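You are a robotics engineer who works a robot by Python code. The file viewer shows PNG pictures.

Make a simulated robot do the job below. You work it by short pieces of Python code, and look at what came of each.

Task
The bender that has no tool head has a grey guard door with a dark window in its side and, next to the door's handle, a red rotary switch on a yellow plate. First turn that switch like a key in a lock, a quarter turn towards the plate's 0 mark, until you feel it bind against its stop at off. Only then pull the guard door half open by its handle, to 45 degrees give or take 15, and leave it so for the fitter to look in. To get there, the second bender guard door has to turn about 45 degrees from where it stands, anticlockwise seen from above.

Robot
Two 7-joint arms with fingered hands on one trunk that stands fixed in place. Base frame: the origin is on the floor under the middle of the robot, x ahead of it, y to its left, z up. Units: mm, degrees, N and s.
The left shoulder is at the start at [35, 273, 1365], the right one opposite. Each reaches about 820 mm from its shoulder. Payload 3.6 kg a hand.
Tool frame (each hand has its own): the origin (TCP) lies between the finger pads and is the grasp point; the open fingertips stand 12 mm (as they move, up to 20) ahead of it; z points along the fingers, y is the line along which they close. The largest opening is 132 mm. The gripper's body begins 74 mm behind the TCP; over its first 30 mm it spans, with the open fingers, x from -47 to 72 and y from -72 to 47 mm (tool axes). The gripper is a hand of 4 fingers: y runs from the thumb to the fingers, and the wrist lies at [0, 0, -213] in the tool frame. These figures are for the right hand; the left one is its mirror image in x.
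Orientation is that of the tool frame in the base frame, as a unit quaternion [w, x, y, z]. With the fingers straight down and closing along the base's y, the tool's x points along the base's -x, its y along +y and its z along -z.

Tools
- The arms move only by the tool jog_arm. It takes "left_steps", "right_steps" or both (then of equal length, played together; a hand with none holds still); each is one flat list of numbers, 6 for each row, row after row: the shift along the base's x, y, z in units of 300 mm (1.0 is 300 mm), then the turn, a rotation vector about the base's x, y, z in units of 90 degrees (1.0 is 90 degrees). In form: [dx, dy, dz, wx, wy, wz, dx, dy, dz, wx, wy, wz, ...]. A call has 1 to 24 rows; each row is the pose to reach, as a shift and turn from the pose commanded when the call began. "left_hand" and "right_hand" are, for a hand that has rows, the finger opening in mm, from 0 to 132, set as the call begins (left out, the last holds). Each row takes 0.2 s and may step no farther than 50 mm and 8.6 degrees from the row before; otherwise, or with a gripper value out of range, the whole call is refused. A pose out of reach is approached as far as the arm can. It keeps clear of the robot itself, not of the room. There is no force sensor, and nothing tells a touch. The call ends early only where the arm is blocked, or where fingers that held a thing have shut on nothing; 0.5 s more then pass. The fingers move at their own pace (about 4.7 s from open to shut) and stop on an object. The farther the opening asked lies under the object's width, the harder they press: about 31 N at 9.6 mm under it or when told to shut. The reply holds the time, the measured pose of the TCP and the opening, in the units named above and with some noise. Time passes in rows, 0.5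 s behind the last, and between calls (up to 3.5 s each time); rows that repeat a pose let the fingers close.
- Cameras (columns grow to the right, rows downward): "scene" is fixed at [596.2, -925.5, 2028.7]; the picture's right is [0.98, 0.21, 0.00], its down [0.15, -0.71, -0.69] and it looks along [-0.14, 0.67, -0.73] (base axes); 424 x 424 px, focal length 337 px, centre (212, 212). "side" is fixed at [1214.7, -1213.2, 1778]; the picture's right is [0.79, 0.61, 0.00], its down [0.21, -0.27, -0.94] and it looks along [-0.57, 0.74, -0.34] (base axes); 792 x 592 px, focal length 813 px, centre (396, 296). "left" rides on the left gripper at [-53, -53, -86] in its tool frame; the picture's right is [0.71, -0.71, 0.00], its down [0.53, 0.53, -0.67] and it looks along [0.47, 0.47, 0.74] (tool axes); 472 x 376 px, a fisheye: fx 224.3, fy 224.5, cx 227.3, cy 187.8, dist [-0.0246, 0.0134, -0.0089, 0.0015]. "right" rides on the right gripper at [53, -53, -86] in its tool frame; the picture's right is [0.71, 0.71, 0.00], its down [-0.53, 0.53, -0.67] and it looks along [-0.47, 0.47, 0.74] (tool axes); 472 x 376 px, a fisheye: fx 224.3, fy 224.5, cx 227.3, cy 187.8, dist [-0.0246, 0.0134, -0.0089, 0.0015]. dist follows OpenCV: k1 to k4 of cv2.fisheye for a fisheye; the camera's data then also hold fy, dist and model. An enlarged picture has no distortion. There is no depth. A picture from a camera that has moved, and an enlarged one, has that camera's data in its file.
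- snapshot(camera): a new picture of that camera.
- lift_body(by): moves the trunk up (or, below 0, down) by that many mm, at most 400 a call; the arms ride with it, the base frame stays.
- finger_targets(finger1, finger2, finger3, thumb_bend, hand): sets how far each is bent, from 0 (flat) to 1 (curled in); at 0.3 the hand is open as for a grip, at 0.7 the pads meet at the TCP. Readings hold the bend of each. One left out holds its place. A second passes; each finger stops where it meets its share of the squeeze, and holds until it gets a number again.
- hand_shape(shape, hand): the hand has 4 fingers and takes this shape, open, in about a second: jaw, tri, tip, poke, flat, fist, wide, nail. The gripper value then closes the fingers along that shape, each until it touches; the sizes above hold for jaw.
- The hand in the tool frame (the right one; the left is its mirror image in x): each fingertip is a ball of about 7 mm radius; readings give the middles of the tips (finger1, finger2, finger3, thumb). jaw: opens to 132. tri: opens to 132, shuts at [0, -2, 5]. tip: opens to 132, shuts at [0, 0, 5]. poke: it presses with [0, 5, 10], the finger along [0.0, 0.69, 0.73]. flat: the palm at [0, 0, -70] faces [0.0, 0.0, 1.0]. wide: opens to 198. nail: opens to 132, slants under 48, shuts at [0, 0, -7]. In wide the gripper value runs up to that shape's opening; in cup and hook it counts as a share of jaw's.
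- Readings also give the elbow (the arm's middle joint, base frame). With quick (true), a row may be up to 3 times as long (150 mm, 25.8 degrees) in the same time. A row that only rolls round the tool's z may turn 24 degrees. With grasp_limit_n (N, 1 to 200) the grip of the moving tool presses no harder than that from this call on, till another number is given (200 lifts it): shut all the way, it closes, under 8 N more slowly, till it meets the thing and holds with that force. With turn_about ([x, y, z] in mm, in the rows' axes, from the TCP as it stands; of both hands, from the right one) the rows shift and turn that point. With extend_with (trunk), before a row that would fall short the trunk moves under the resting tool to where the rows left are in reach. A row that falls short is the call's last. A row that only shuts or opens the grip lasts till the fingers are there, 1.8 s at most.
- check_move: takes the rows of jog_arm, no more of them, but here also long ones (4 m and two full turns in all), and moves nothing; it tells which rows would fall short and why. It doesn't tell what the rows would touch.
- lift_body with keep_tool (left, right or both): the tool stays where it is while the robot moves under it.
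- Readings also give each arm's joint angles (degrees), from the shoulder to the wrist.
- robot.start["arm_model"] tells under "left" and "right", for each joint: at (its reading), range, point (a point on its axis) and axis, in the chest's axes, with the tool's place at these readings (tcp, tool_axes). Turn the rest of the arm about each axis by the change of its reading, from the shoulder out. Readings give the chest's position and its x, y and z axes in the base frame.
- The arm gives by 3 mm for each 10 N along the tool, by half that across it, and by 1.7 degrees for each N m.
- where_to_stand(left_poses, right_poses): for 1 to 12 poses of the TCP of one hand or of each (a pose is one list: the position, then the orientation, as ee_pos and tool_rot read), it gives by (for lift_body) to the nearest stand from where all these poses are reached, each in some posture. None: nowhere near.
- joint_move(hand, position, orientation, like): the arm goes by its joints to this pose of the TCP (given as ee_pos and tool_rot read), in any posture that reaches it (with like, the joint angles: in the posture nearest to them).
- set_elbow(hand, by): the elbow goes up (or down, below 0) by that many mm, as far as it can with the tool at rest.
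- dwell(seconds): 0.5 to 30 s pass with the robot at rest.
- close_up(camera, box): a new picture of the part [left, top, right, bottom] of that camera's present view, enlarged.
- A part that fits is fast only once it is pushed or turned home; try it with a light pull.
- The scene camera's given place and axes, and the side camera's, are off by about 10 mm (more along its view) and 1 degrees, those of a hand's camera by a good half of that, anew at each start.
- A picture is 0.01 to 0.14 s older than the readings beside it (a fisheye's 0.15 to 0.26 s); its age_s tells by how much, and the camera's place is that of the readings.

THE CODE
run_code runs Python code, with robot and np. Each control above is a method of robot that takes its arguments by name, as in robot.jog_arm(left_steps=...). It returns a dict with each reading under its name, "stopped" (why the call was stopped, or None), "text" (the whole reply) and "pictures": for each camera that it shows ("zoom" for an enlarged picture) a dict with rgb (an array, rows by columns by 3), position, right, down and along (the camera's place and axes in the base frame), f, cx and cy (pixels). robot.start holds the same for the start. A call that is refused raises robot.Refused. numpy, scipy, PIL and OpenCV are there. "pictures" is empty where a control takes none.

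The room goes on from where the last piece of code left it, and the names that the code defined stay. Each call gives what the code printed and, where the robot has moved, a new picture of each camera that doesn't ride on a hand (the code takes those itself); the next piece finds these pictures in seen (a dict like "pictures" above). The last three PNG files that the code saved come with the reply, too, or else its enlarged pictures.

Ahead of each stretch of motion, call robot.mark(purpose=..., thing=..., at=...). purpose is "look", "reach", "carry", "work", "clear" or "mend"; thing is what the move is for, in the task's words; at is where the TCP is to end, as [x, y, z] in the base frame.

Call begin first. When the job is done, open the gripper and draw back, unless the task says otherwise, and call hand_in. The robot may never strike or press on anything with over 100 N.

Request:
begin()

```text
The code runs in /workdir/runs/start0.
t: 0.0
left_ee_pos: [287.6, 36.0, 1460.3]
left_tool_rot: [0.0, -0.001, 1.0, -0.001]
left_gripper_width: 131.8
left_shape: jaw
left_bend: [0.3, 0.3, 0.3, 0.3]
left_fingertips: [[-72.8, 0.1, 4.6], [-0.5, 73.2, 4.7], [73.2, 0.3, 4.6], [0.3, -73.0, 5.3]]
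left_joint angles: [133.8, 42.2, -73.7, 90.7, -42.2, 101.2, -5.3]
left_elbow: [240.3, 311.3, 1597.7]
right_ee_pos: [369.4, -270.3, 1358.6]
right_tool_rot: [-0.001, 0.0, 1.0, 0.0]
right_gripper_width: 132.0
right_shape: jaw
right_bend: [0.3, 0.3, 0.3, 0.3]
right_fingertips: [[72.2, 0.3, 4.9], [0.2, 71.8, 4.7], [-72.0, 0.0, 4.3], [-0.4, -72.7, 4.5]]
right_joint angles: [110.4, 77.1, -75.2, 109.8, 122.0, -101.5, -30.3]
right_elbow: [208.3, -496.2, 1499.1]
trunk travel left (down, up): [-609.0, 67.0]
chest position: [1.5, -0.6, 1331.8]
chest axes: [[1.0, 0.0001, -0.0019], [-0.0001, 1.0, 0.0], [0.0019, 0.0, 1.0]]
at 0 s; pictures: scene, side
```

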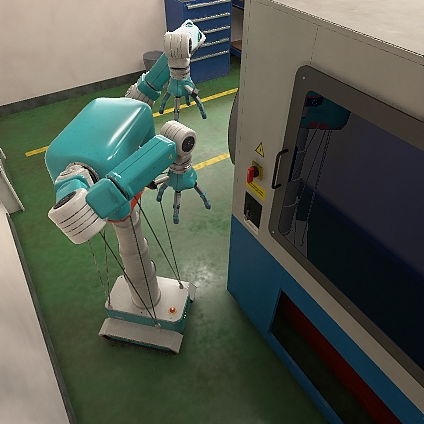

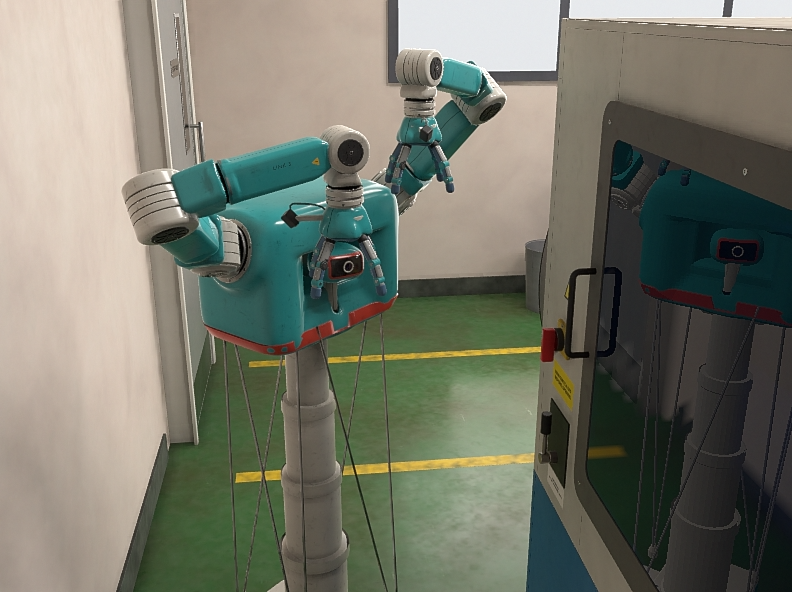

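```python
from PIL import Image
import json
print(robot.start.keys())
print(robot.start['arm_model'])
def save(p,name,scale=1):
    im=Image.fromarray(p['rgb'])
    if scale!=1: im=im.resize((int(im.width*scale),int(im.height*scale)),Image.LANCZOS)
    im.save(name)
r=robot.close_up(camera='scene',box=[225,130,315,240]); z1=r['pictures']['zoom']; save(z1,'z1.png')
print({k:v for k,v in z1.items() if k!='rgb'}, z1['rgb'].shape)
r=robot.close_up(camera='side',box=[510,250,650,420]); z2=r['pictures']['zoom']; save(z2,'z2.png')
print({k:v for k,v in z2.items() if k!='rgb'}, z2['rgb'].shape)
r=robot.snapshot(camera='right'); print(r['pictures'].keys()); h0=r['pictures']['right']; save(h0,'h0.png',2)
print({k:v for k,v in h0.items() if k!='rgb'})
```

```text
dict_keys(['stopped', 'text', 't', 'left_ee_pos', 'left_tool_rot', 'left_gripper_width', 'left_shape', 'left_bend', 'left_fingertips', 'left_joint angles', 'left_elbow', 'right_ee_pos', 'right_tool_rot', 'right_gripper_width', 'right_shape', 'right_bend', 'right_fingertips', 'right_joint angles', 'right_elbow', 'trunk travel left (down, up)', 'chest position', 'chest axes', 'pictures', 'arm_model'])
{'left': {'at': [133.82, 42.17, -73.72, 90.74, -42.22, 101.19, -5.26], 'range': [[-66.0, 170.0], [-23.0, 147.0], [-147.0, 147.0], [2.0, 144.0], [-164.0, 164.0], [-115.0, 115.0], [-172.0, 172.0]], 'point': [[19.0, 214.6, 1.5], [33.5, 272.6, 34.0], [94.7, 293.0, 101.9], [240.2, 312.2, 266.1], [267.6, 228.2, 305.3], [285.2, 36.9, 343.5], [285.3, 36.9, 288.5]], 'axis': [[0.0002, -0.9554, -0.2955], [-0.6929, -0.2132, 0.6888], [-0.6534, -0.2181, -0.7249], [0.7506, -0.0624, -0.6578], [-0.0897, 0.9767, -0.195], [0.9958, 0.0918, 0.0018], [-0.0018, 0.0009, 1.0]], 'slides': [False, False, False, False, False, False, False], 'tcp': [285.6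, 36.8, 130.6], 'tool_axes': [[-1.0, -0.0002, -0.0018], [-0.0002, 1.0, -0.0009], [0.0018, -0.0009, -1.0]]}, 'right': {'at': [110.38, 77.09, -75.17, 109.77, 122.05, -101.48, -30.35], 'range': [[-66.0, 170.0], [-23.0, 147.0], [-147.0, 147.0], [2.0, 144.0], [-164.0, 164.0], [-115.0, 115.0], [-172.0, 172.0]], 'point': [[19.0, -214.5, 1.5], [37.8, -274.6, 27.4], [81.8, -347.1, 67.0], [204.7, -498.2, 170.0], [270.0, -435.4, 203.6], [366.9, -269.8, 242.8], [367.0, -269.8, 187.8]], 'axis': [[-0.0002, -0.9553, 0.2956], [0.3489, -0.277, -0.8953], [0.4698, -0.7749, 0.4229], [-0.5448, 0.1224, 0.8296], [0.4948, 0.8457, 0.2001], [0.8629, -0.5053, 0.0017], [0.002, 0.0001, -1.0]], 'slides': [False, False, False, False, False, False, False], 'tcp': [367.3, -269.8, 29.9], 'tool_axes': [[-1.0, 0.0, -0.002], [0.0, 1.0, 0.0001], [0.002, 0.0001, -1.0]]}}
{'position': array([ 596.2, -925.5, 2028.7]), 'right': array([0.978 , 0.2086, 0.    ]), 'down': array([ 0.1515, -0.7103, -0.6874]), 'along': array([-0.1434,  0.6723, -0.7263]), 'f': 1300.7, 'cx': -11.6, 'cy': 316.1, 'age_s': 0.062} (424, 424, 3)
{'position': array([ 1214.7, -1213.2,  1778. ]), 'right': array([0.7919, 0.6106, 0.    ]), 'down': array([ 0.2095, -0.2718, -0.9393]), 'along': array([-0.5735,  0.7438, -0.3432]), 'f': 2832.0, 'cx': -244.8, 'cy': 160.2, 'age_s': 0.106} (592, 792, 3)
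dict_keys(['right'])
{'position': array([ 317.8, -323. , 1444.2]), 'right': array([-0.7072,  0.707 ,  0.0025]), 'down': array([0.5271, 0.5249, 0.6683]), 'along': array([ 0.4713,  0.4739, -0.7439]), 'f': 224.3, 'cx': 227.3, 'cy': 187.8, 'fy': 224.5, 'dist': array([-0.0246,  0.0134, -0.0089,  0.0015]), 'model': 'fisheye', 'age_s': 0.24}
at 0 s; pictures: z1.png, z2.png, h0.png
```

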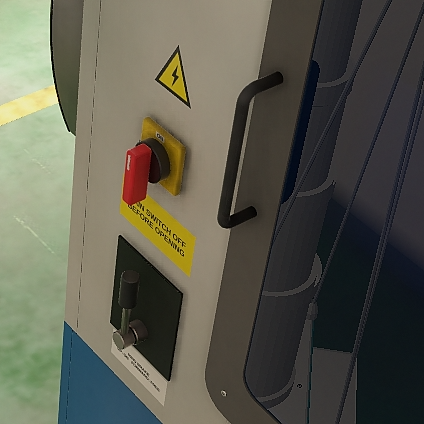

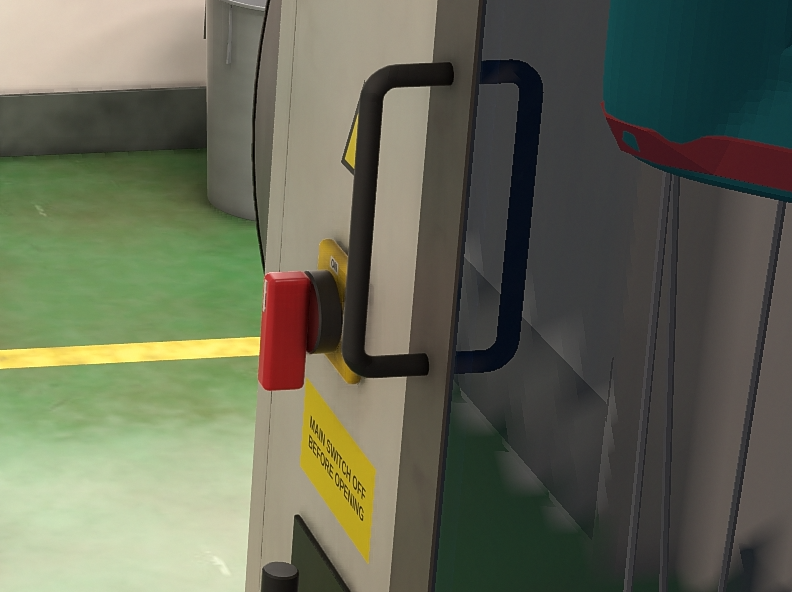

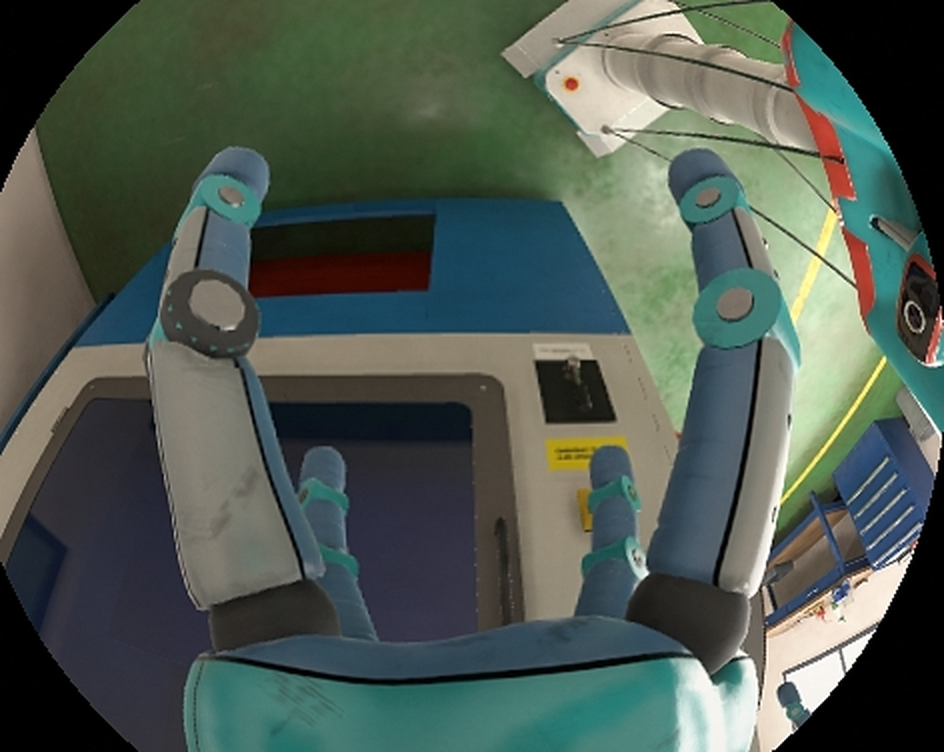

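```python
r=robot.close_up(camera='scene',box=[238,155,274,191]); z3=r['pictures']['zoom']; save(z3,'z3.png',2)
r=robot.snapshot(camera='left'); l0=r['pictures']['left']; save(l0,'l0.png',2)
r=robot.snapshot(camera='scene'); s0=r['pictures']['scene']; save(s0,'s0.png',2.5)
r=robot.snapshot(camera='side'); d0=r['pictures']['side']
print({k:v for k,v in l0.items() if k!='rgb'})
```

```text
{'position': array([ 341.6,  -16.8, 1546.9]), 'right': array([-0.7061, -0.7081,  0.0026]), 'down': array([-0.5251,  0.5259,  0.6692]), 'along': array([-0.4752,  0.4711, -0.7431]), 'f': 224.3, 'cx': 227.3, 'cy': 187.8, 'fy': 224.5, 'dist': array([-0.0246,  0.0134, -0.0089,  0.0015]), 'model': 'fisheye', 'age_s': 0.199}
at 0 s; pictures: z3.png, l0.png, s0.png
```

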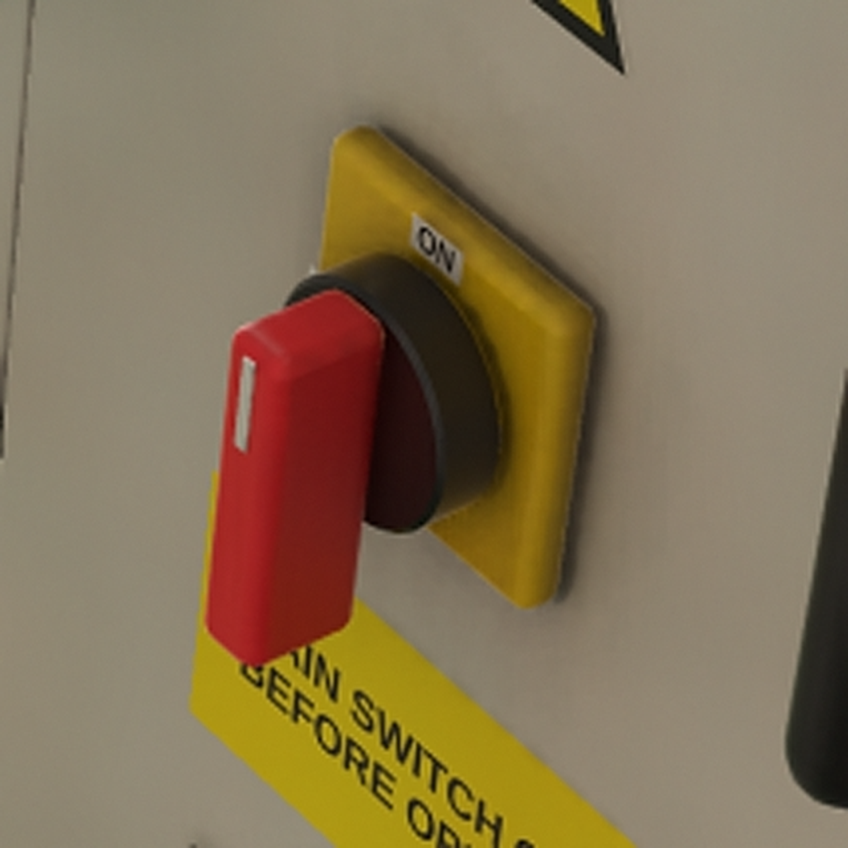

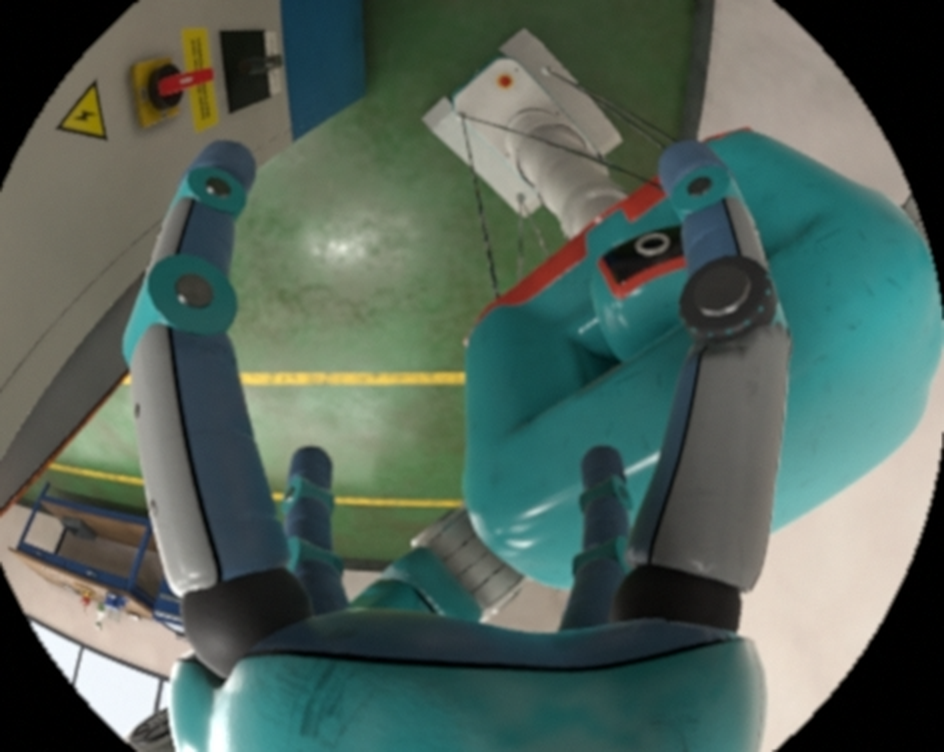

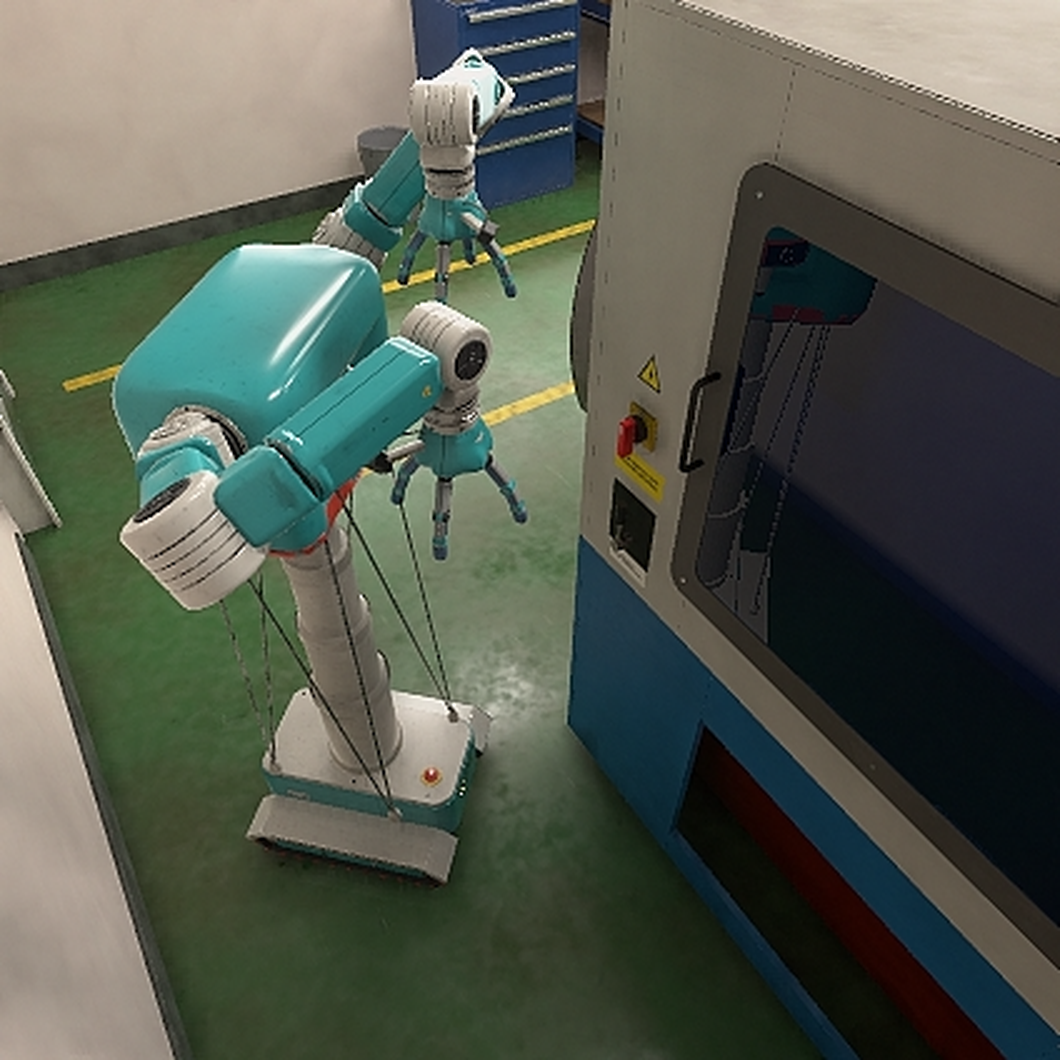

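```python
r=robot.close_up(camera='left',box=[55,15,125,75]); lz=r['pictures']['zoom']; save(lz,'lz.png',2)
print({k:v for k,v in lz.items() if k!='rgb'}, lz['rgb'].shape)
r=robot.close_up(camera='right',box=[0,160,110,290]); rz=r['pictures']['zoom']; save(rz,'rz.png',2)
print({k:v for k,v in rz.items() if k!='rgb'}, rz['rgb'].shape)
r=robot.close_up(camera='right',box=[200,160,350,320]); rz2=r['pictures']['zoom']; save(rz2,'rz2.png',2)
print({k:v for k,v in rz2.items() if k!='rgb'}, rz2['rgb'].shape)
```

```text
{'position': array([ 341.6,  -16.8, 1546.9]), 'right': array([-0.7061, -0.7081,  0.0026]), 'down': array([-0.5251,  0.5259,  0.6692]), 'along': array([-0.4752,  0.4711, -0.7431]), 'f': 533.0, 'cx': 764.5, 'cy': 780.2, 'age_s': 0.199} (472, 472, 3)
{'position': array([ 317.8, -323. , 1444.2]), 'right': array([-0.7072,  0.707 ,  0.0025]), 'down': array([0.5271, 0.5249, 0.6683]), 'along': array([ 0.4713,  0.4739, -0.7439]), 'f': 200.7, 'cx': 430.2, 'cy': 41.4, 'age_s': 0.24} (472, 472, 3)
{'position': array([ 317.8, -323. , 1444.2]), 'right': array([-0.7072,  0.707 ,  0.0025]), 'down': array([0.5271, 0.5249, 0.6683]), 'along': array([ 0.4713,  0.4739, -0.7439]), 'f': 515.6, 'cx': 86.2, 'cy': 71.8, 'age_s': 0.24} (472, 472, 3)
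at 0 s; pictures: lz.png, rz.png, rz2.png
```

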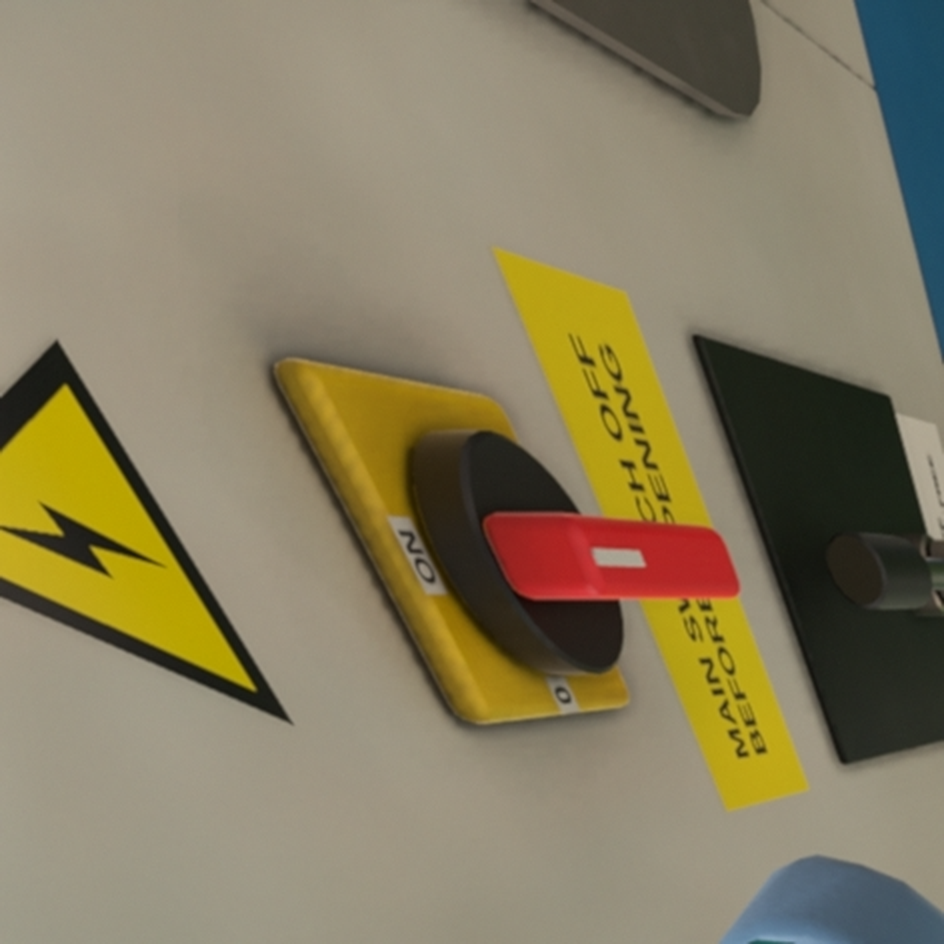

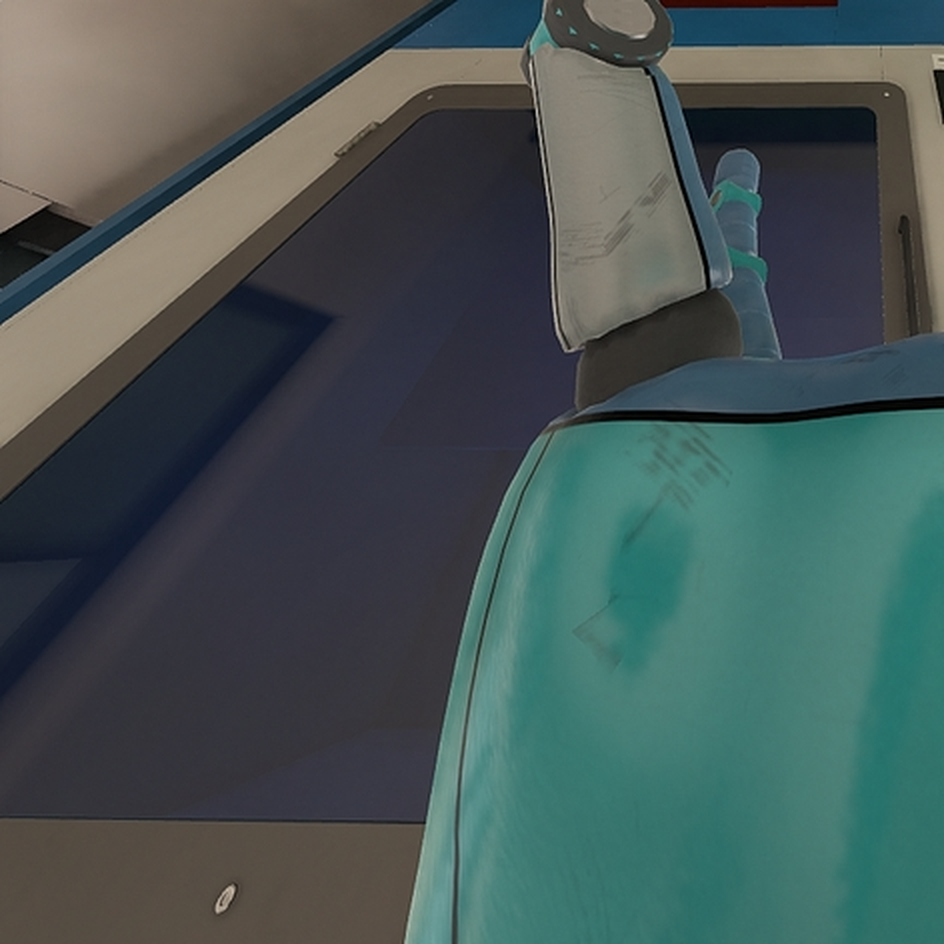

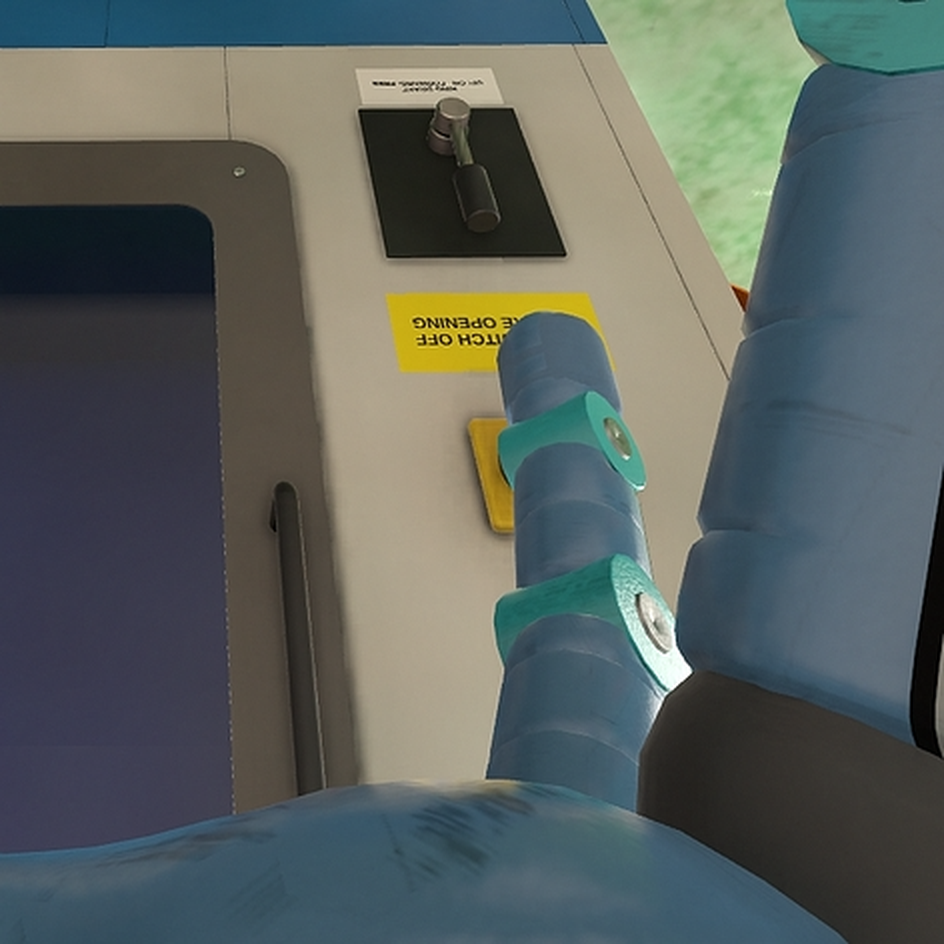

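```python
r=robot.close_up(camera='side',box=[510,330,650,520]); z4=r['pictures']['zoom']; save(z4,'z4.png',1.5)
r=robot.close_up(camera='side',box=[550,10,792,200]); z5=r['pictures']['zoom']; save(z5,'z5.png',1.5)
save(z1,'z1.png',2.5)
```

```text
at 0 s; pictures: z4.png, z5.png, z1.png
```

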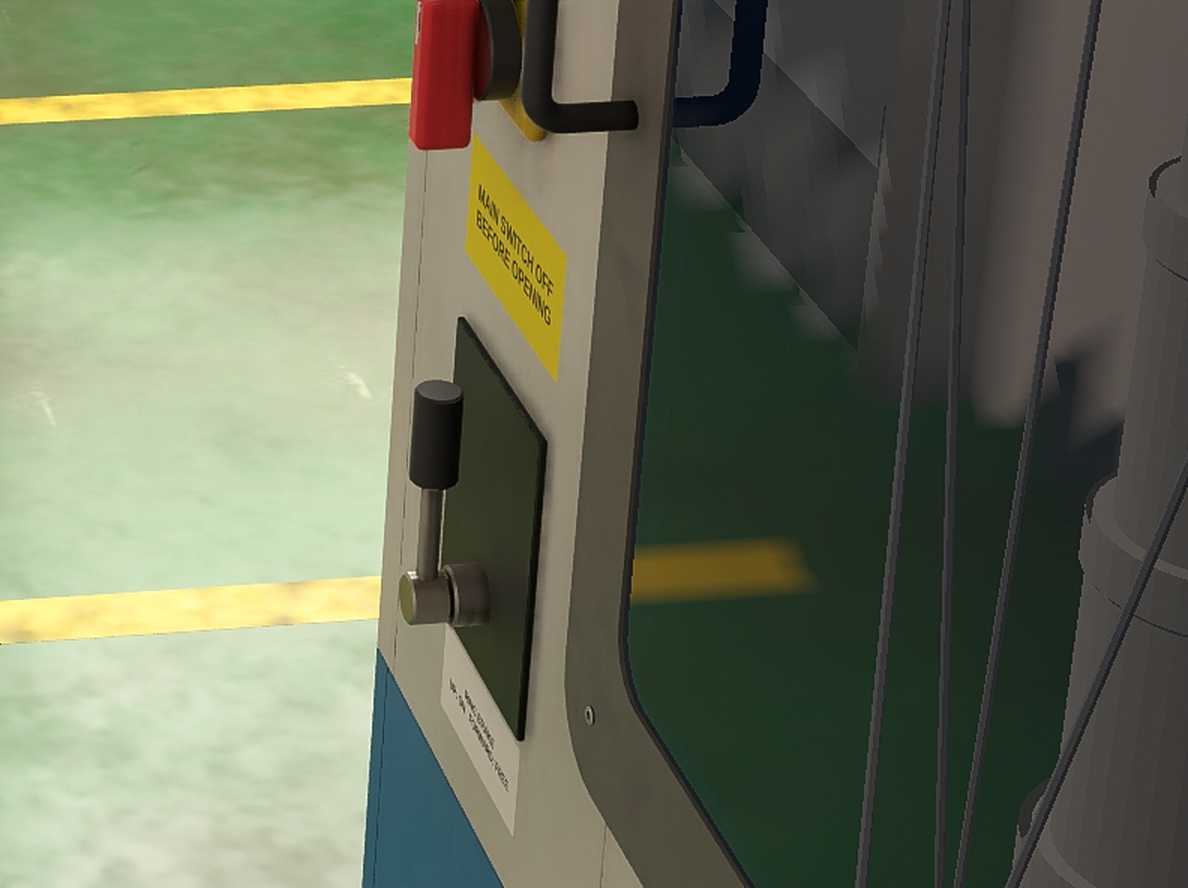

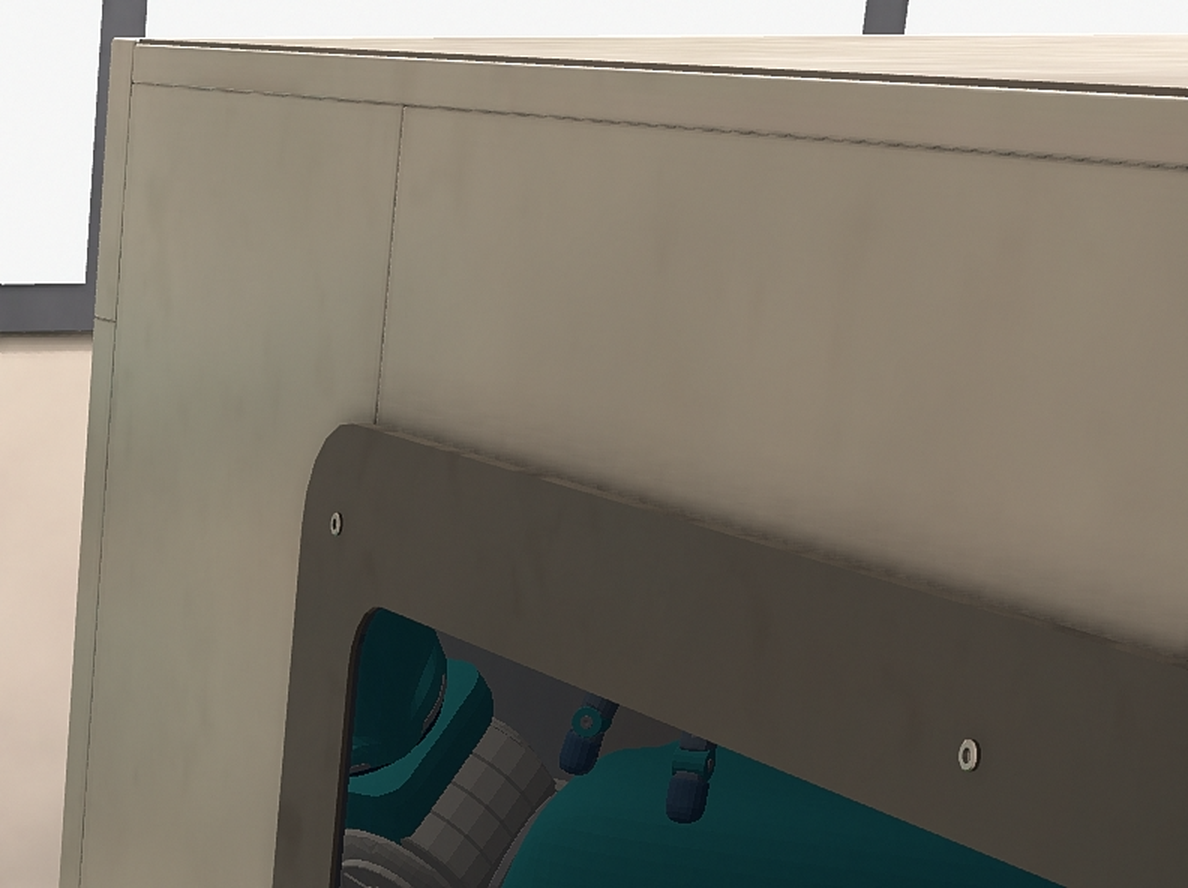

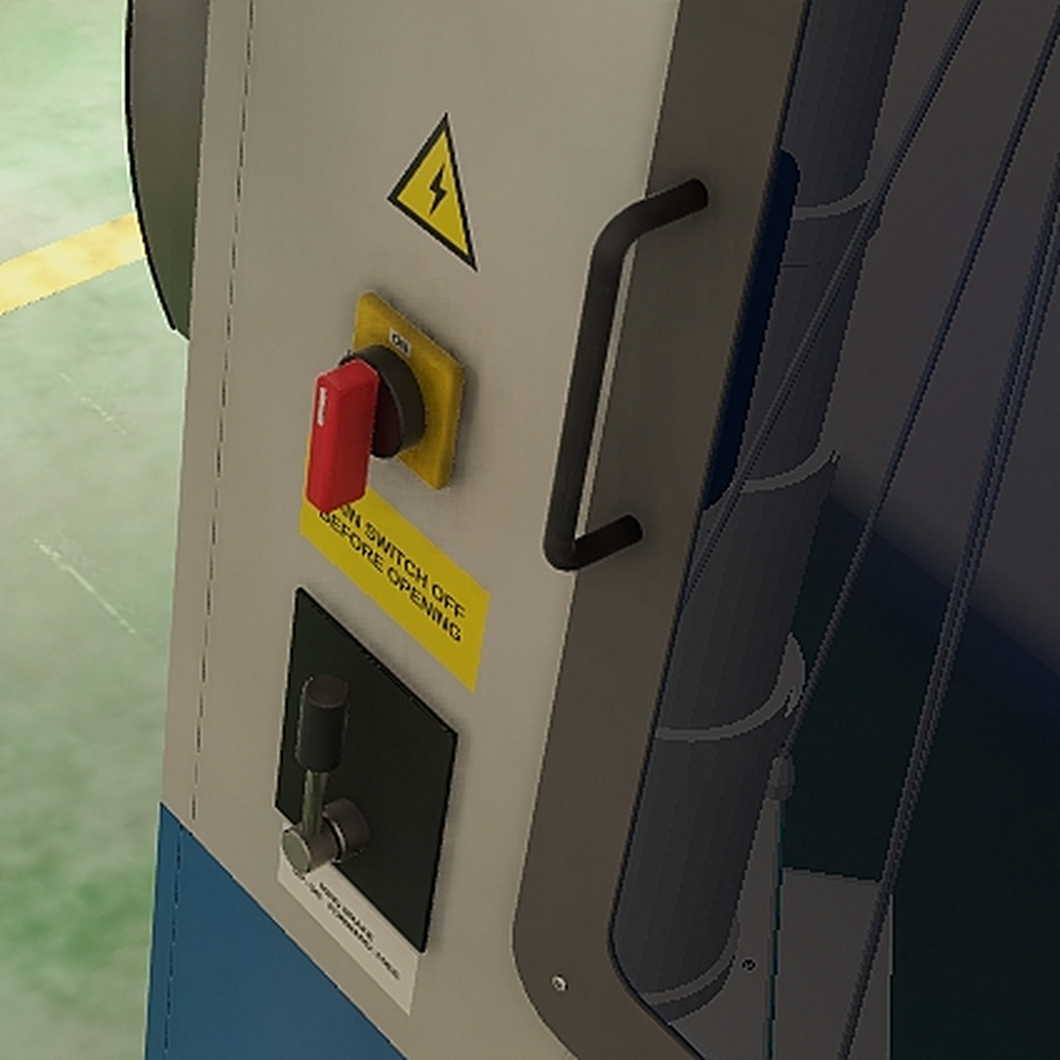

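```python
r=robot.close_up(camera='side',box=[290,130,470,320]); z6=r['pictures']['zoom']; save(z6,'z6.png',1.5)
r=robot.close_up(camera='scene',box=[115,90,255,230]); z7=r['pictures']['zoom']; save(z7,'z7.png',2.5)
from scipy.spatial.transform import Rotation as Rot
def qR(q): return Rot.from_quat([q[1],q[2],q[3],q[0]]).as_matrix()
def Rq(R):
    q=Rot.from_matrix(R).as_quat(); return [float(q[3]),float(q[0]),float(q[1]),float(q[2])]
def proj(p,X,s=1):
    d=np.array(X,float)-p['position']; c=np.array([d@p['right'],d@p['down'],d@p['along']])
    return (np.array([p['cx']+p['f']*c[0]/c[2],p['cy']+p['f']*c[1]/c[2]]))*s
S=robot.start
tips={}
for h in ['left','right']:
    R=qR(S[h+'_tool_rot'])
    for i,t in enumerate(S[h+'_fingertips']):
        X=np.array(S[h+'_ee_pos'])+R@np.array(t); tips[h,i]=X
        print(h,i,X.round(1),proj(z6,X,1.5).round(),proj(z7,X,2.5).round())
```

```text
left 0 [ 360.4   36.2 1455.7] [883. 240.] [665. 167.]
left 1 [ 288.   109.2 1455.5] [841. 190.] [545.  67.]
left 2 [ 214.4   36.1 1455.7] [600. 195.] [339. 130.]
left 3 [ 287.4  -37.  1455.1] [628. 248.] [453. 239.]
right 0 [ 297.2 -270.  1353.8] [252. 637.] [326. 800.]
right 1 [ 369.2 -198.5 1353.9] [532. 626.] [557. 704.]
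right 2 [ 441.4 -270.3 1354.2] [561. 716.] [695. 856.]
right 3 [ 369.8 -343.  1354.1] [259. 730.] [455. 968.]
at 0 s; pictures: z6.png, z7.png
```

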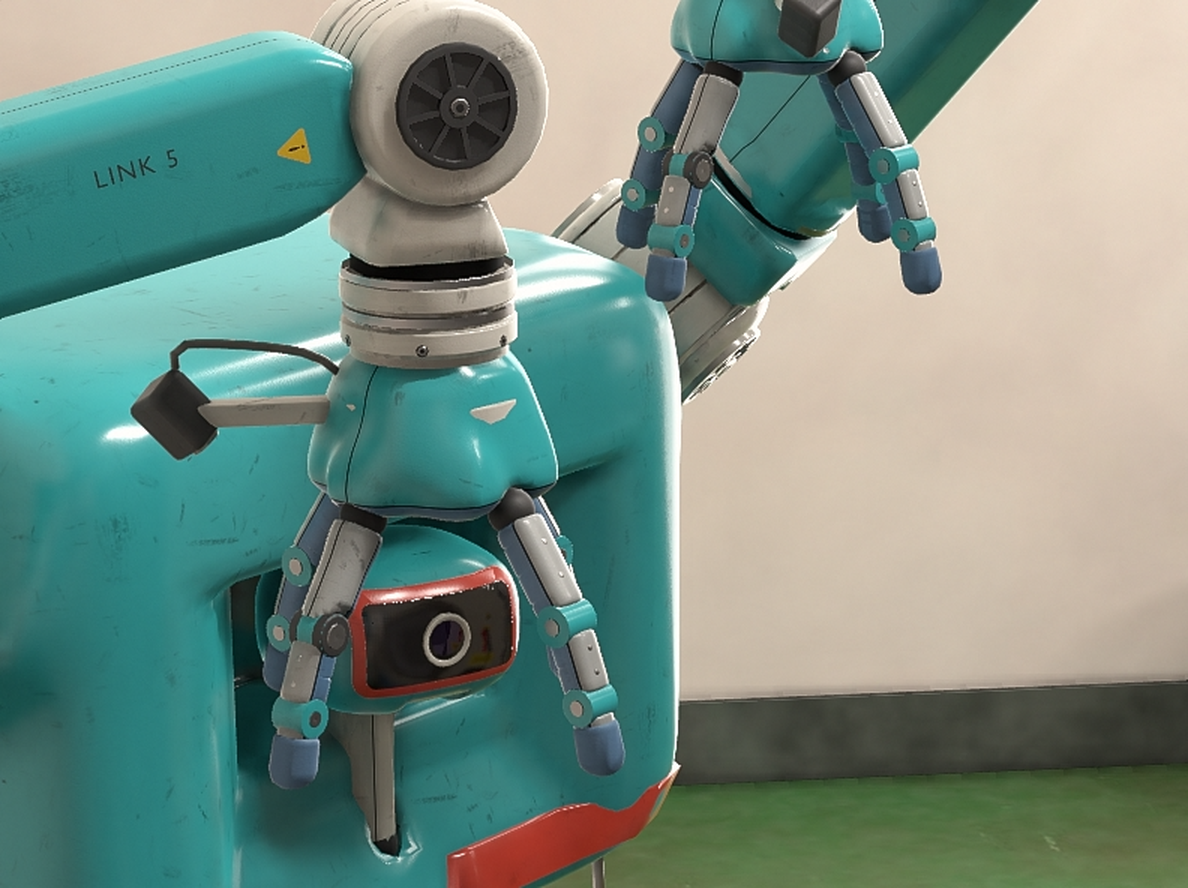

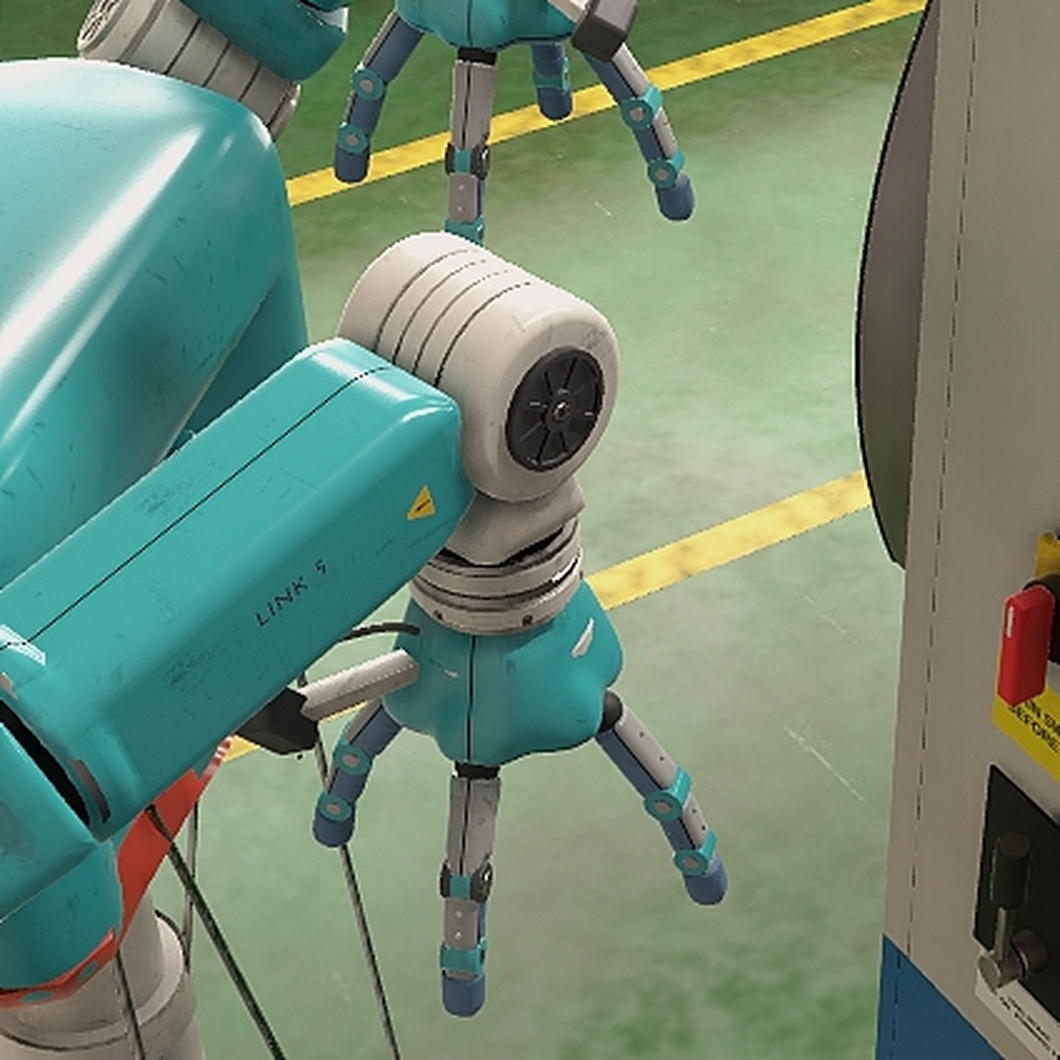

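```python
from scipy.optimize import least_squares
import cv2
def camR(p): 
    M=np.array([p['right'],p['down'],p['along']]).T
    U,_,Vt=np.linalg.svd(M); return U@Vt
def projc(p,X,corr):
    R=camR(p); pos=p['position']+R@corr[:3]; R=R@Rot.from_rotvec(np.radians(corr[3:])).as_matrix()
    c=R.T@(np.array(X,float)-pos)
    if p.get('model')=='fisheye':
        rr=np.hypot(c[0],c[1]); th=np.arctan2(rr,c[2]); k=p['dist']
        td=th*(1+k[0]*th**2+k[1]*th**4+k[2]*th**6+k[3]*th**8)
        return np.array([p['cx']+p['f']*td*c[0]/rr,p['cy']+p['fy']*td*c[1]/rr])
    return np.array([p['cx']+p['f']*c[0]/c[2],p['cy']+p['f']*c[1]/c[2]])
def rayc(p,px,corr):
    R=camR(p); pos=p['position']+R@corr[:3]; R=R@Rot.from_rotvec(np.radians(corr[3:])).as_matrix()
    if p.get('model')=='fisheye':
        a=np.array([(px[0]-p['cx'])/p['f'],(px[1]-p['cy'])/p['fy']]); td=np.linalg.norm(a); th=td;k=p['dist']
        for _ in range(20): th=td/(1+k[0]*th**2+k[1]*th**4+k[2]*th**6+k[3]*th**8)
        d=np.array([*(a/td*np.sin(th)),np.cos(th)])
    else: d=np.array([(px[0]-p['cx'])/p['f'],(px[1]-p['cy'])/p['f'],1])
    d=R@d; return pos,d/np.linalg.norm(d)
# named points: (u,z,n) symbols
PT={'labTL':('lab_l','lab_t',0),'labTR':('lab_r','lab_t',0),'labBL':('lab_l','lab_b',0),'labBR':('lab_r','lab_b',0),
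 'blkTL':('blk_l','blk_t','blk_n'),'blkTR':('blk_r','blk_t','blk_n'),'blkBL':('blk_l','blk_b','blk_n'),'blkBR':('blk_r','blk_b','blk_n'),
 'triL':('tri_l','tri_b',0),'triR':('tri_r','tri_b',0),'triT':('tri_m','tri_t',0),
 'whBR':('wh_r','wh_b',0),'whBL':('wh_l','wh_b',0),
 'blue':('edge','blue_z',0),'top':('edge','top_z',0),
 'scrBL':('scr_l','scr_b','door_n'),'scrTL':('scr_l','scr_t','door_n'),'scrTM':('scr_m','scr_t','door_n'),'scrBM':('scr_m','scr_b','door_n'),'scrBR':('scr_r','scr_b','door_n'),
 'hT':('h_u','h_t','door_n'),'hB':('h_u','h_b','door_n'),
 'mkT':('sw_u','mk_t','sw_n'),'mkB':('sw_u','mk_b','sw_n'),'ON':('sw_u','on_z','pl_n'),'O':('o_u','sw_z','pl_n'),
 'lev':('lev_u','lev_z','lev_n')}
OB=[]
def ob(cam,p,s,d,sig=2):
    for k,v in d.items(): OB.append((cam,p,k,np.array(v,float)/s,sig/s))
ob('scene',z1,2.5,{'labTR':(489,592),'labBR':(474,693),'labBL':(300,532),'blkTL':(298,587),'blkTR':(456,735),'blkBR':(423,953),'blkBL':(275,806),'triL':(387,199),'triR':(477,271),'triT':(447,111),'whBR':(410,1015),'blue':(161,801),'scrBL':(559,983),'lev':(326,692)})
ob('scene',z1,2.5,{'hT':(696,194),'hB':(630,529)},4)
ob('scene',z3,2,{'mkT':(249,357),'mkB':(241,451),'ON':(437,249),'triR':(625,75),'labBL':(190,709)},3)
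ob('scene',s0,2.5,{'scrTL':(759,195),'scrBM':(873,767)},2)
ob('side',z4,1.5,{'labTL':(473,134),'labTR':(567,256),'labBR':(558,383),'labBL':(465,250),'blkTL':(459,317),'blkTR':(543,442),'blkBR':(520,741),'whBR':(513,835),'whBL':(441,700),'blue':(379,648),'scrBL':(589,715),'lev':(438,391)})
ob('side',z5,1.5,{'scrTL':(336,523),'scrTM':(968,754),'top':(112,38)})
ob('side',z2,1,{'hT':(450,73),'hB':(425,364),'ON':(334,265),'mkT':(265,281),'mkB':(264,310),'triL':(341,161)},2)
ob('left',lz,2,{'labTR':(493,247),'labBR':(627,292),'labTL':(728,811),'labBL':(808,789),'blkTR':(696,335),'blkBR':(890,396),'blkTL':(845,763),'triR':(57,339),'triL':(293,724),'mkT':(594,556),'mkB':(644,558),'ON':(417,555),'O':(563,694)},3)
ob('right',rz2,2,{'labBR':(386,294),'labTR':(400,372),'labBL':(588,293),'blkBR':(358,108),'blkBL':(513,108),'blkTR':(387,256),'blkTL':(567,255),'whBR':(354,68),'whBL':(492,67),'blue':(606,44),'scrBL':(239,172),'lev':(483,220)},2)
ob('right',rz,2,{'scrBR':(430,97),'scrTM':(226,898)},3)
ob('side',z6,1.5,{('left',0):(922,277),('left',1):(875,227),('left',2):(633,232),('left',3):(665,284),('right',2):(600,756),('right',3):(293,768)},4)
ob('scene',z7,2.5,{('left',0):(677,203),('left',1):(556,103),('left',2):(350,166),('right',0):(333,830),('right',2):(706,886),('right',3):(463,997)},4)
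CAMS=['scene','side','left','right']
def frame(v):
    a=np.radians(v['ang']); n=-np.array([np.cos(a),np.sin(a),0]); u=np.array([np.sin(a),-np.cos(a),0]); return -n*v['dist'],u,n
def W(v,uu,zz,nn):
    o,u,n=frame(v); return o+u*uu+n*nn+np.array([0,0,zz])
def solve(v0=None):
    syms=sorted({s for t in PT.values() for s in t if isinstance(s,str)})+['ang','dist']
    init={s:0. for s in syms}
    for t in PT.values():
        if isinstance(t[0],str): init[t[0]]=550
        if isinstance(t[1],str): init[t[1]]=1200
    init['ang']=45; init['dist']=300
    if v0: init.update({k:x for k,x in v0.items() if k in init})
    def unpack(x): return dict(zip(syms,x[:len(syms)])),{c:x[len(syms)+6*i:len(syms)+6*i+6] for i,c in enumerate(CAMS)}
    def res(x):
        v,C=unpack(x); out=[]
        for cam,p,k,px,sig in OB:
            X=tips[k] if k in tips else W(v,*[v[s] if isinstance(s,str) else s for s in PT[k]])
            out+=list((projc(p,X,C[cam])-px)/sig)
        for c in CAMS:
            f=1 if c in('scene','side') else .6
            out+=list(C[c]/(np.array([8,8,14,.7,.7,.7])*f))
        return np.array(out)
    s=least_squares(res,np.r_[[init[k] for k in syms],np.zeros(24)],loss='soft_l1',f_scale=2,x_scale='jac')
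    v,C=unpack(s.x); sd=np.sqrt(np.diag(np.linalg.pinv(s.jac.T@s.jac)))
    print({k:(round(v[k],1),round(e,1)) for k,e in zip(syms,sd)})
    for c in CAMS: print(c,C[c].round(2))
    rr=res(s.x)
    for i,o in enumerate(OB):
        if np.abs(rr[2*i:2*i+2]).max()>1.5: print(o[0],o[2],rr[2*i:2*i+2].round(1))
    print('rms',np.sqrt(np.mean(rr**2)))
    return {k:float(x) for k,x in v.items()},C
np.set_printoptions(suppress=True,legacy='1.25') if int(np.__version__[0])>=2 else None
V,C=solve()
print(frame(V))
```

```text
{'blk_b': (843.0, 3.5), 'blk_l': (201.1, 3.3), 'blk_n': (2.2, 0.6), 'blk_r': (319.7, 3.0), 'blk_t': (991.9, 2.8), 'blue_z': (759.4, 4.0), 'door_n': (8.2, 1.0), 'edge': (103.8, 4.0), 'h_b': (1181.5, 2.2), 'h_t': (1341.1, 1.6), 'h_u': (405.3, 3.0), 'lab_b': (1022.3, 2.6), 'lab_l': (195.8, 3.2), 'lab_r': (324.9, 2.8), 'lab_t': (1081.4, 2.3), 'lev_n': (30.4, 1.1), 'lev_u': (260.8, 3.3), 'lev_z': (986.7, 3.0), 'mk_b': (1153.0, 2.1), 'mk_t': (1173.2, 2.1), 'o_u': (232.0, 3.0), 'on_z': (1179.9, 2.1), 'pl_n': (10.1, 0.7), 'scr_b': (917.1, 3.1), 'scr_l': (414.3, 2.9), 'scr_m': (837.9, 2.9), 'scr_r': (1260.5, 8.9), 'scr_t': (1599.4, 1.3), 'sw_n': (49.9, 0.6), 'sw_u': (260.5, 2.8), 'sw_z': (1151.4, 2.6), 'top_z': (1756.5, 1.6), 'tri_b': (1231.3, 1.9), 'tri_l': (230.7, 2.9), 'tri_m': (260.4, 3.0), 'tri_r': (290.0, 2.7), 'tri_t': (1291.2, 2.0), 'wh_b': (791.5, 3.7), 'wh_l': (204.7, 3.5), 'wh_r': (315.4, 3.2), 'ang': (45.1, 0.2), 'dist': (516.7, 2.0)}
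scene [-2.04  1.55 -2.05  0.79 -0.06 -0.17]
side [-1.28 -2.89  5.45  0.46 -0.5  -0.03]
left [-0.29  0.3   1.14 -0.06 -0.01 -0.06]
right [-1.79 -0.89 -1.33 -0.77 -0.63  0.23]
rms 0.38123039378242285
(array([364.95360641, 365.75979355,   0.        ]), array([ 0.70788649, -0.70632621,  0.        ]), array([-0.70632621, -0.70788649, -0.        ]))
at 0 s; pictures: none, as the robot has not moved
```

```python
O_,U_,N_=frame(V); Z_=np.array([0,0,1.])
def toW(X): X=np.array(X,float); return np.array([(X-O_)@U_,X[2],(X-O_)@N_])
def onN(cam,p,px,s,n):
    o,d=rayc(p,np.array(px)/s,C[cam]); t=(n-(o-O_)@N_)/(d@N_); return toW(o+t*d).round(1)
def onU(cam,p,px,s,u):
    o,d=rayc(p,np.array(px)/s,C[cam]); t=(u-(o-O_)@U_)/(d@U_); return toW(o+t*d).round(1)
print('hinge',[onN('right',rz,px,2,n) for px in [(338,155),(378,124)] for n in (5,10,15)])
print('door edge R',[onN('right',rz,px,2,8) for px in [(200,274),(20,432)]])
print('door edge L',[onN('right',rz2,px,2,8) for px in [(298,250),(345,680)]])
print('handle bar side',[onU('side',z2,px,1,405.3) for px in [(371,110),(355,340),(359,110),(383,110),(420,64),(420,86)]])
print('handle bar scene',[onU('scene',z1,px,2.5,405.3) for px in [(608,260),(562,530),(592,260),(624,260)]])
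print('bar front',[onN('left',lz,px,2,49) for px in [(580,516),(600,598),(725,530),(740,594)]])
print('bar front scene',[onN('scene',z3,px,2,49) for px in [(235,330),(285,375),(207,630),(252,668)]])
print('bar side scene',[onU('scene',z3,px,2,268) for px in [(285,375),(384,325),(350,622),(255,668)]])
print('bar side side',[onU('side',z2,px,1,268) for px in [(275,280),(308,278),(303,388),(268,390)]])
print('plate',[onN('left',lz,px,2,9) for px in [(283,360),(500,397),(475,724),(630,706)]])
print('collar',[onN('left',lz,px,2,24) for px in [(480,432),(600,672),(465,480),(623,620)]])
for h in ['left','right']: print(h,toW(S[h+'_ee_pos']),toW(S[h+'_elbow']))
print(toW([35,273,1365]),toW([35,-273,1365]))
```

```text
hinge [array([1308.4, 1048.6,    5. ]), array([1300.2, 1052.4,   10. ]), array([1291.9, 1056.3,   15. ]), array([1302.6,  982. ,    5. ]), array([1294.4,  986.5,   10. ]), array([1286.2,  990.9,   15. ])]
door edge R [array([1299.8, 1237.3,    8. ]), array([1293.5, 1389.6,    8. ])]
door edge L [array([379.2, 991.6,   8. ]), array([ 380.3, 1259.4,    8. ])]
handle bar side [array([ 405.3, 1323.1,   47.4]), array([ 405.3, 1197.2,   46.8]), array([ 405.3, 1323.3,   53.6]), array([ 405.3, 1322.8,   41.1]), array([ 405.3, 1346.4,   23.7]), array([ 405.3, 1334.8,   22.7])]
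handle bar scene [array([ 405.3, 1327.8,   47.6]), array([ 405.3, 1199.6,   47.1]), array([ 405.3, 1331. ,   55.7]), array([ 405.3, 1324.6,   39.5])]
bar front [array([ 267.9, 1170.8,   49. ]), array([ 252.5, 1176.8,   49. ]), array([ 267.6, 1105.7,   49. ]), array([ 253.5, 1110.3,   49. ])]
bar front scene [array([ 255.1, 1175.2,   49. ]), array([ 269.1, 1174.9,   49. ]), array([ 255.5, 1108.1,   49. ]), array([ 268.5, 1108.8,   49. ])]
bar side scene [array([ 268. , 1173.7,   48. ]), array([ 268. , 1175.4,   26.9]), array([ 268. , 1108.7,   26.8]), array([ 268. , 1107.8,   47.8])]
bar side side [array([ 268. , 1175.6,   46.8]), array([ 268. , 1175.9,   27.6]), array([ 268. , 1107.6,   26.1]), array([ 268. , 1107.5,   46.8])]
plate [array([ 292., 1189.,    9.]), array([ 292.9, 1120.2,    9. ]), array([ 227.8, 1188.3,    9. ]), array([ 227.7, 1122.8,    9. ])]
collar [array([ 283.5, 1156.8,   24. ]), array([ 236.9, 1152.1,   24. ]), array([ 274.2, 1170.3,   24. ]), array([ 247.8, 1132. ,   24. ])]
left [ 178.16041175 1460.3         288.06938323] [ -49.7742247 1597.7        126.5974615]
right [ 452.41324467 1358.6         447.11753202] [ 497.93182134 1499.1         720.81824297]
[-168.05102783 1365.          298.71828489] [ 217.60308231 1365.          685.22430985]
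at 0 s; pictures: none, as the robot has not moved
```

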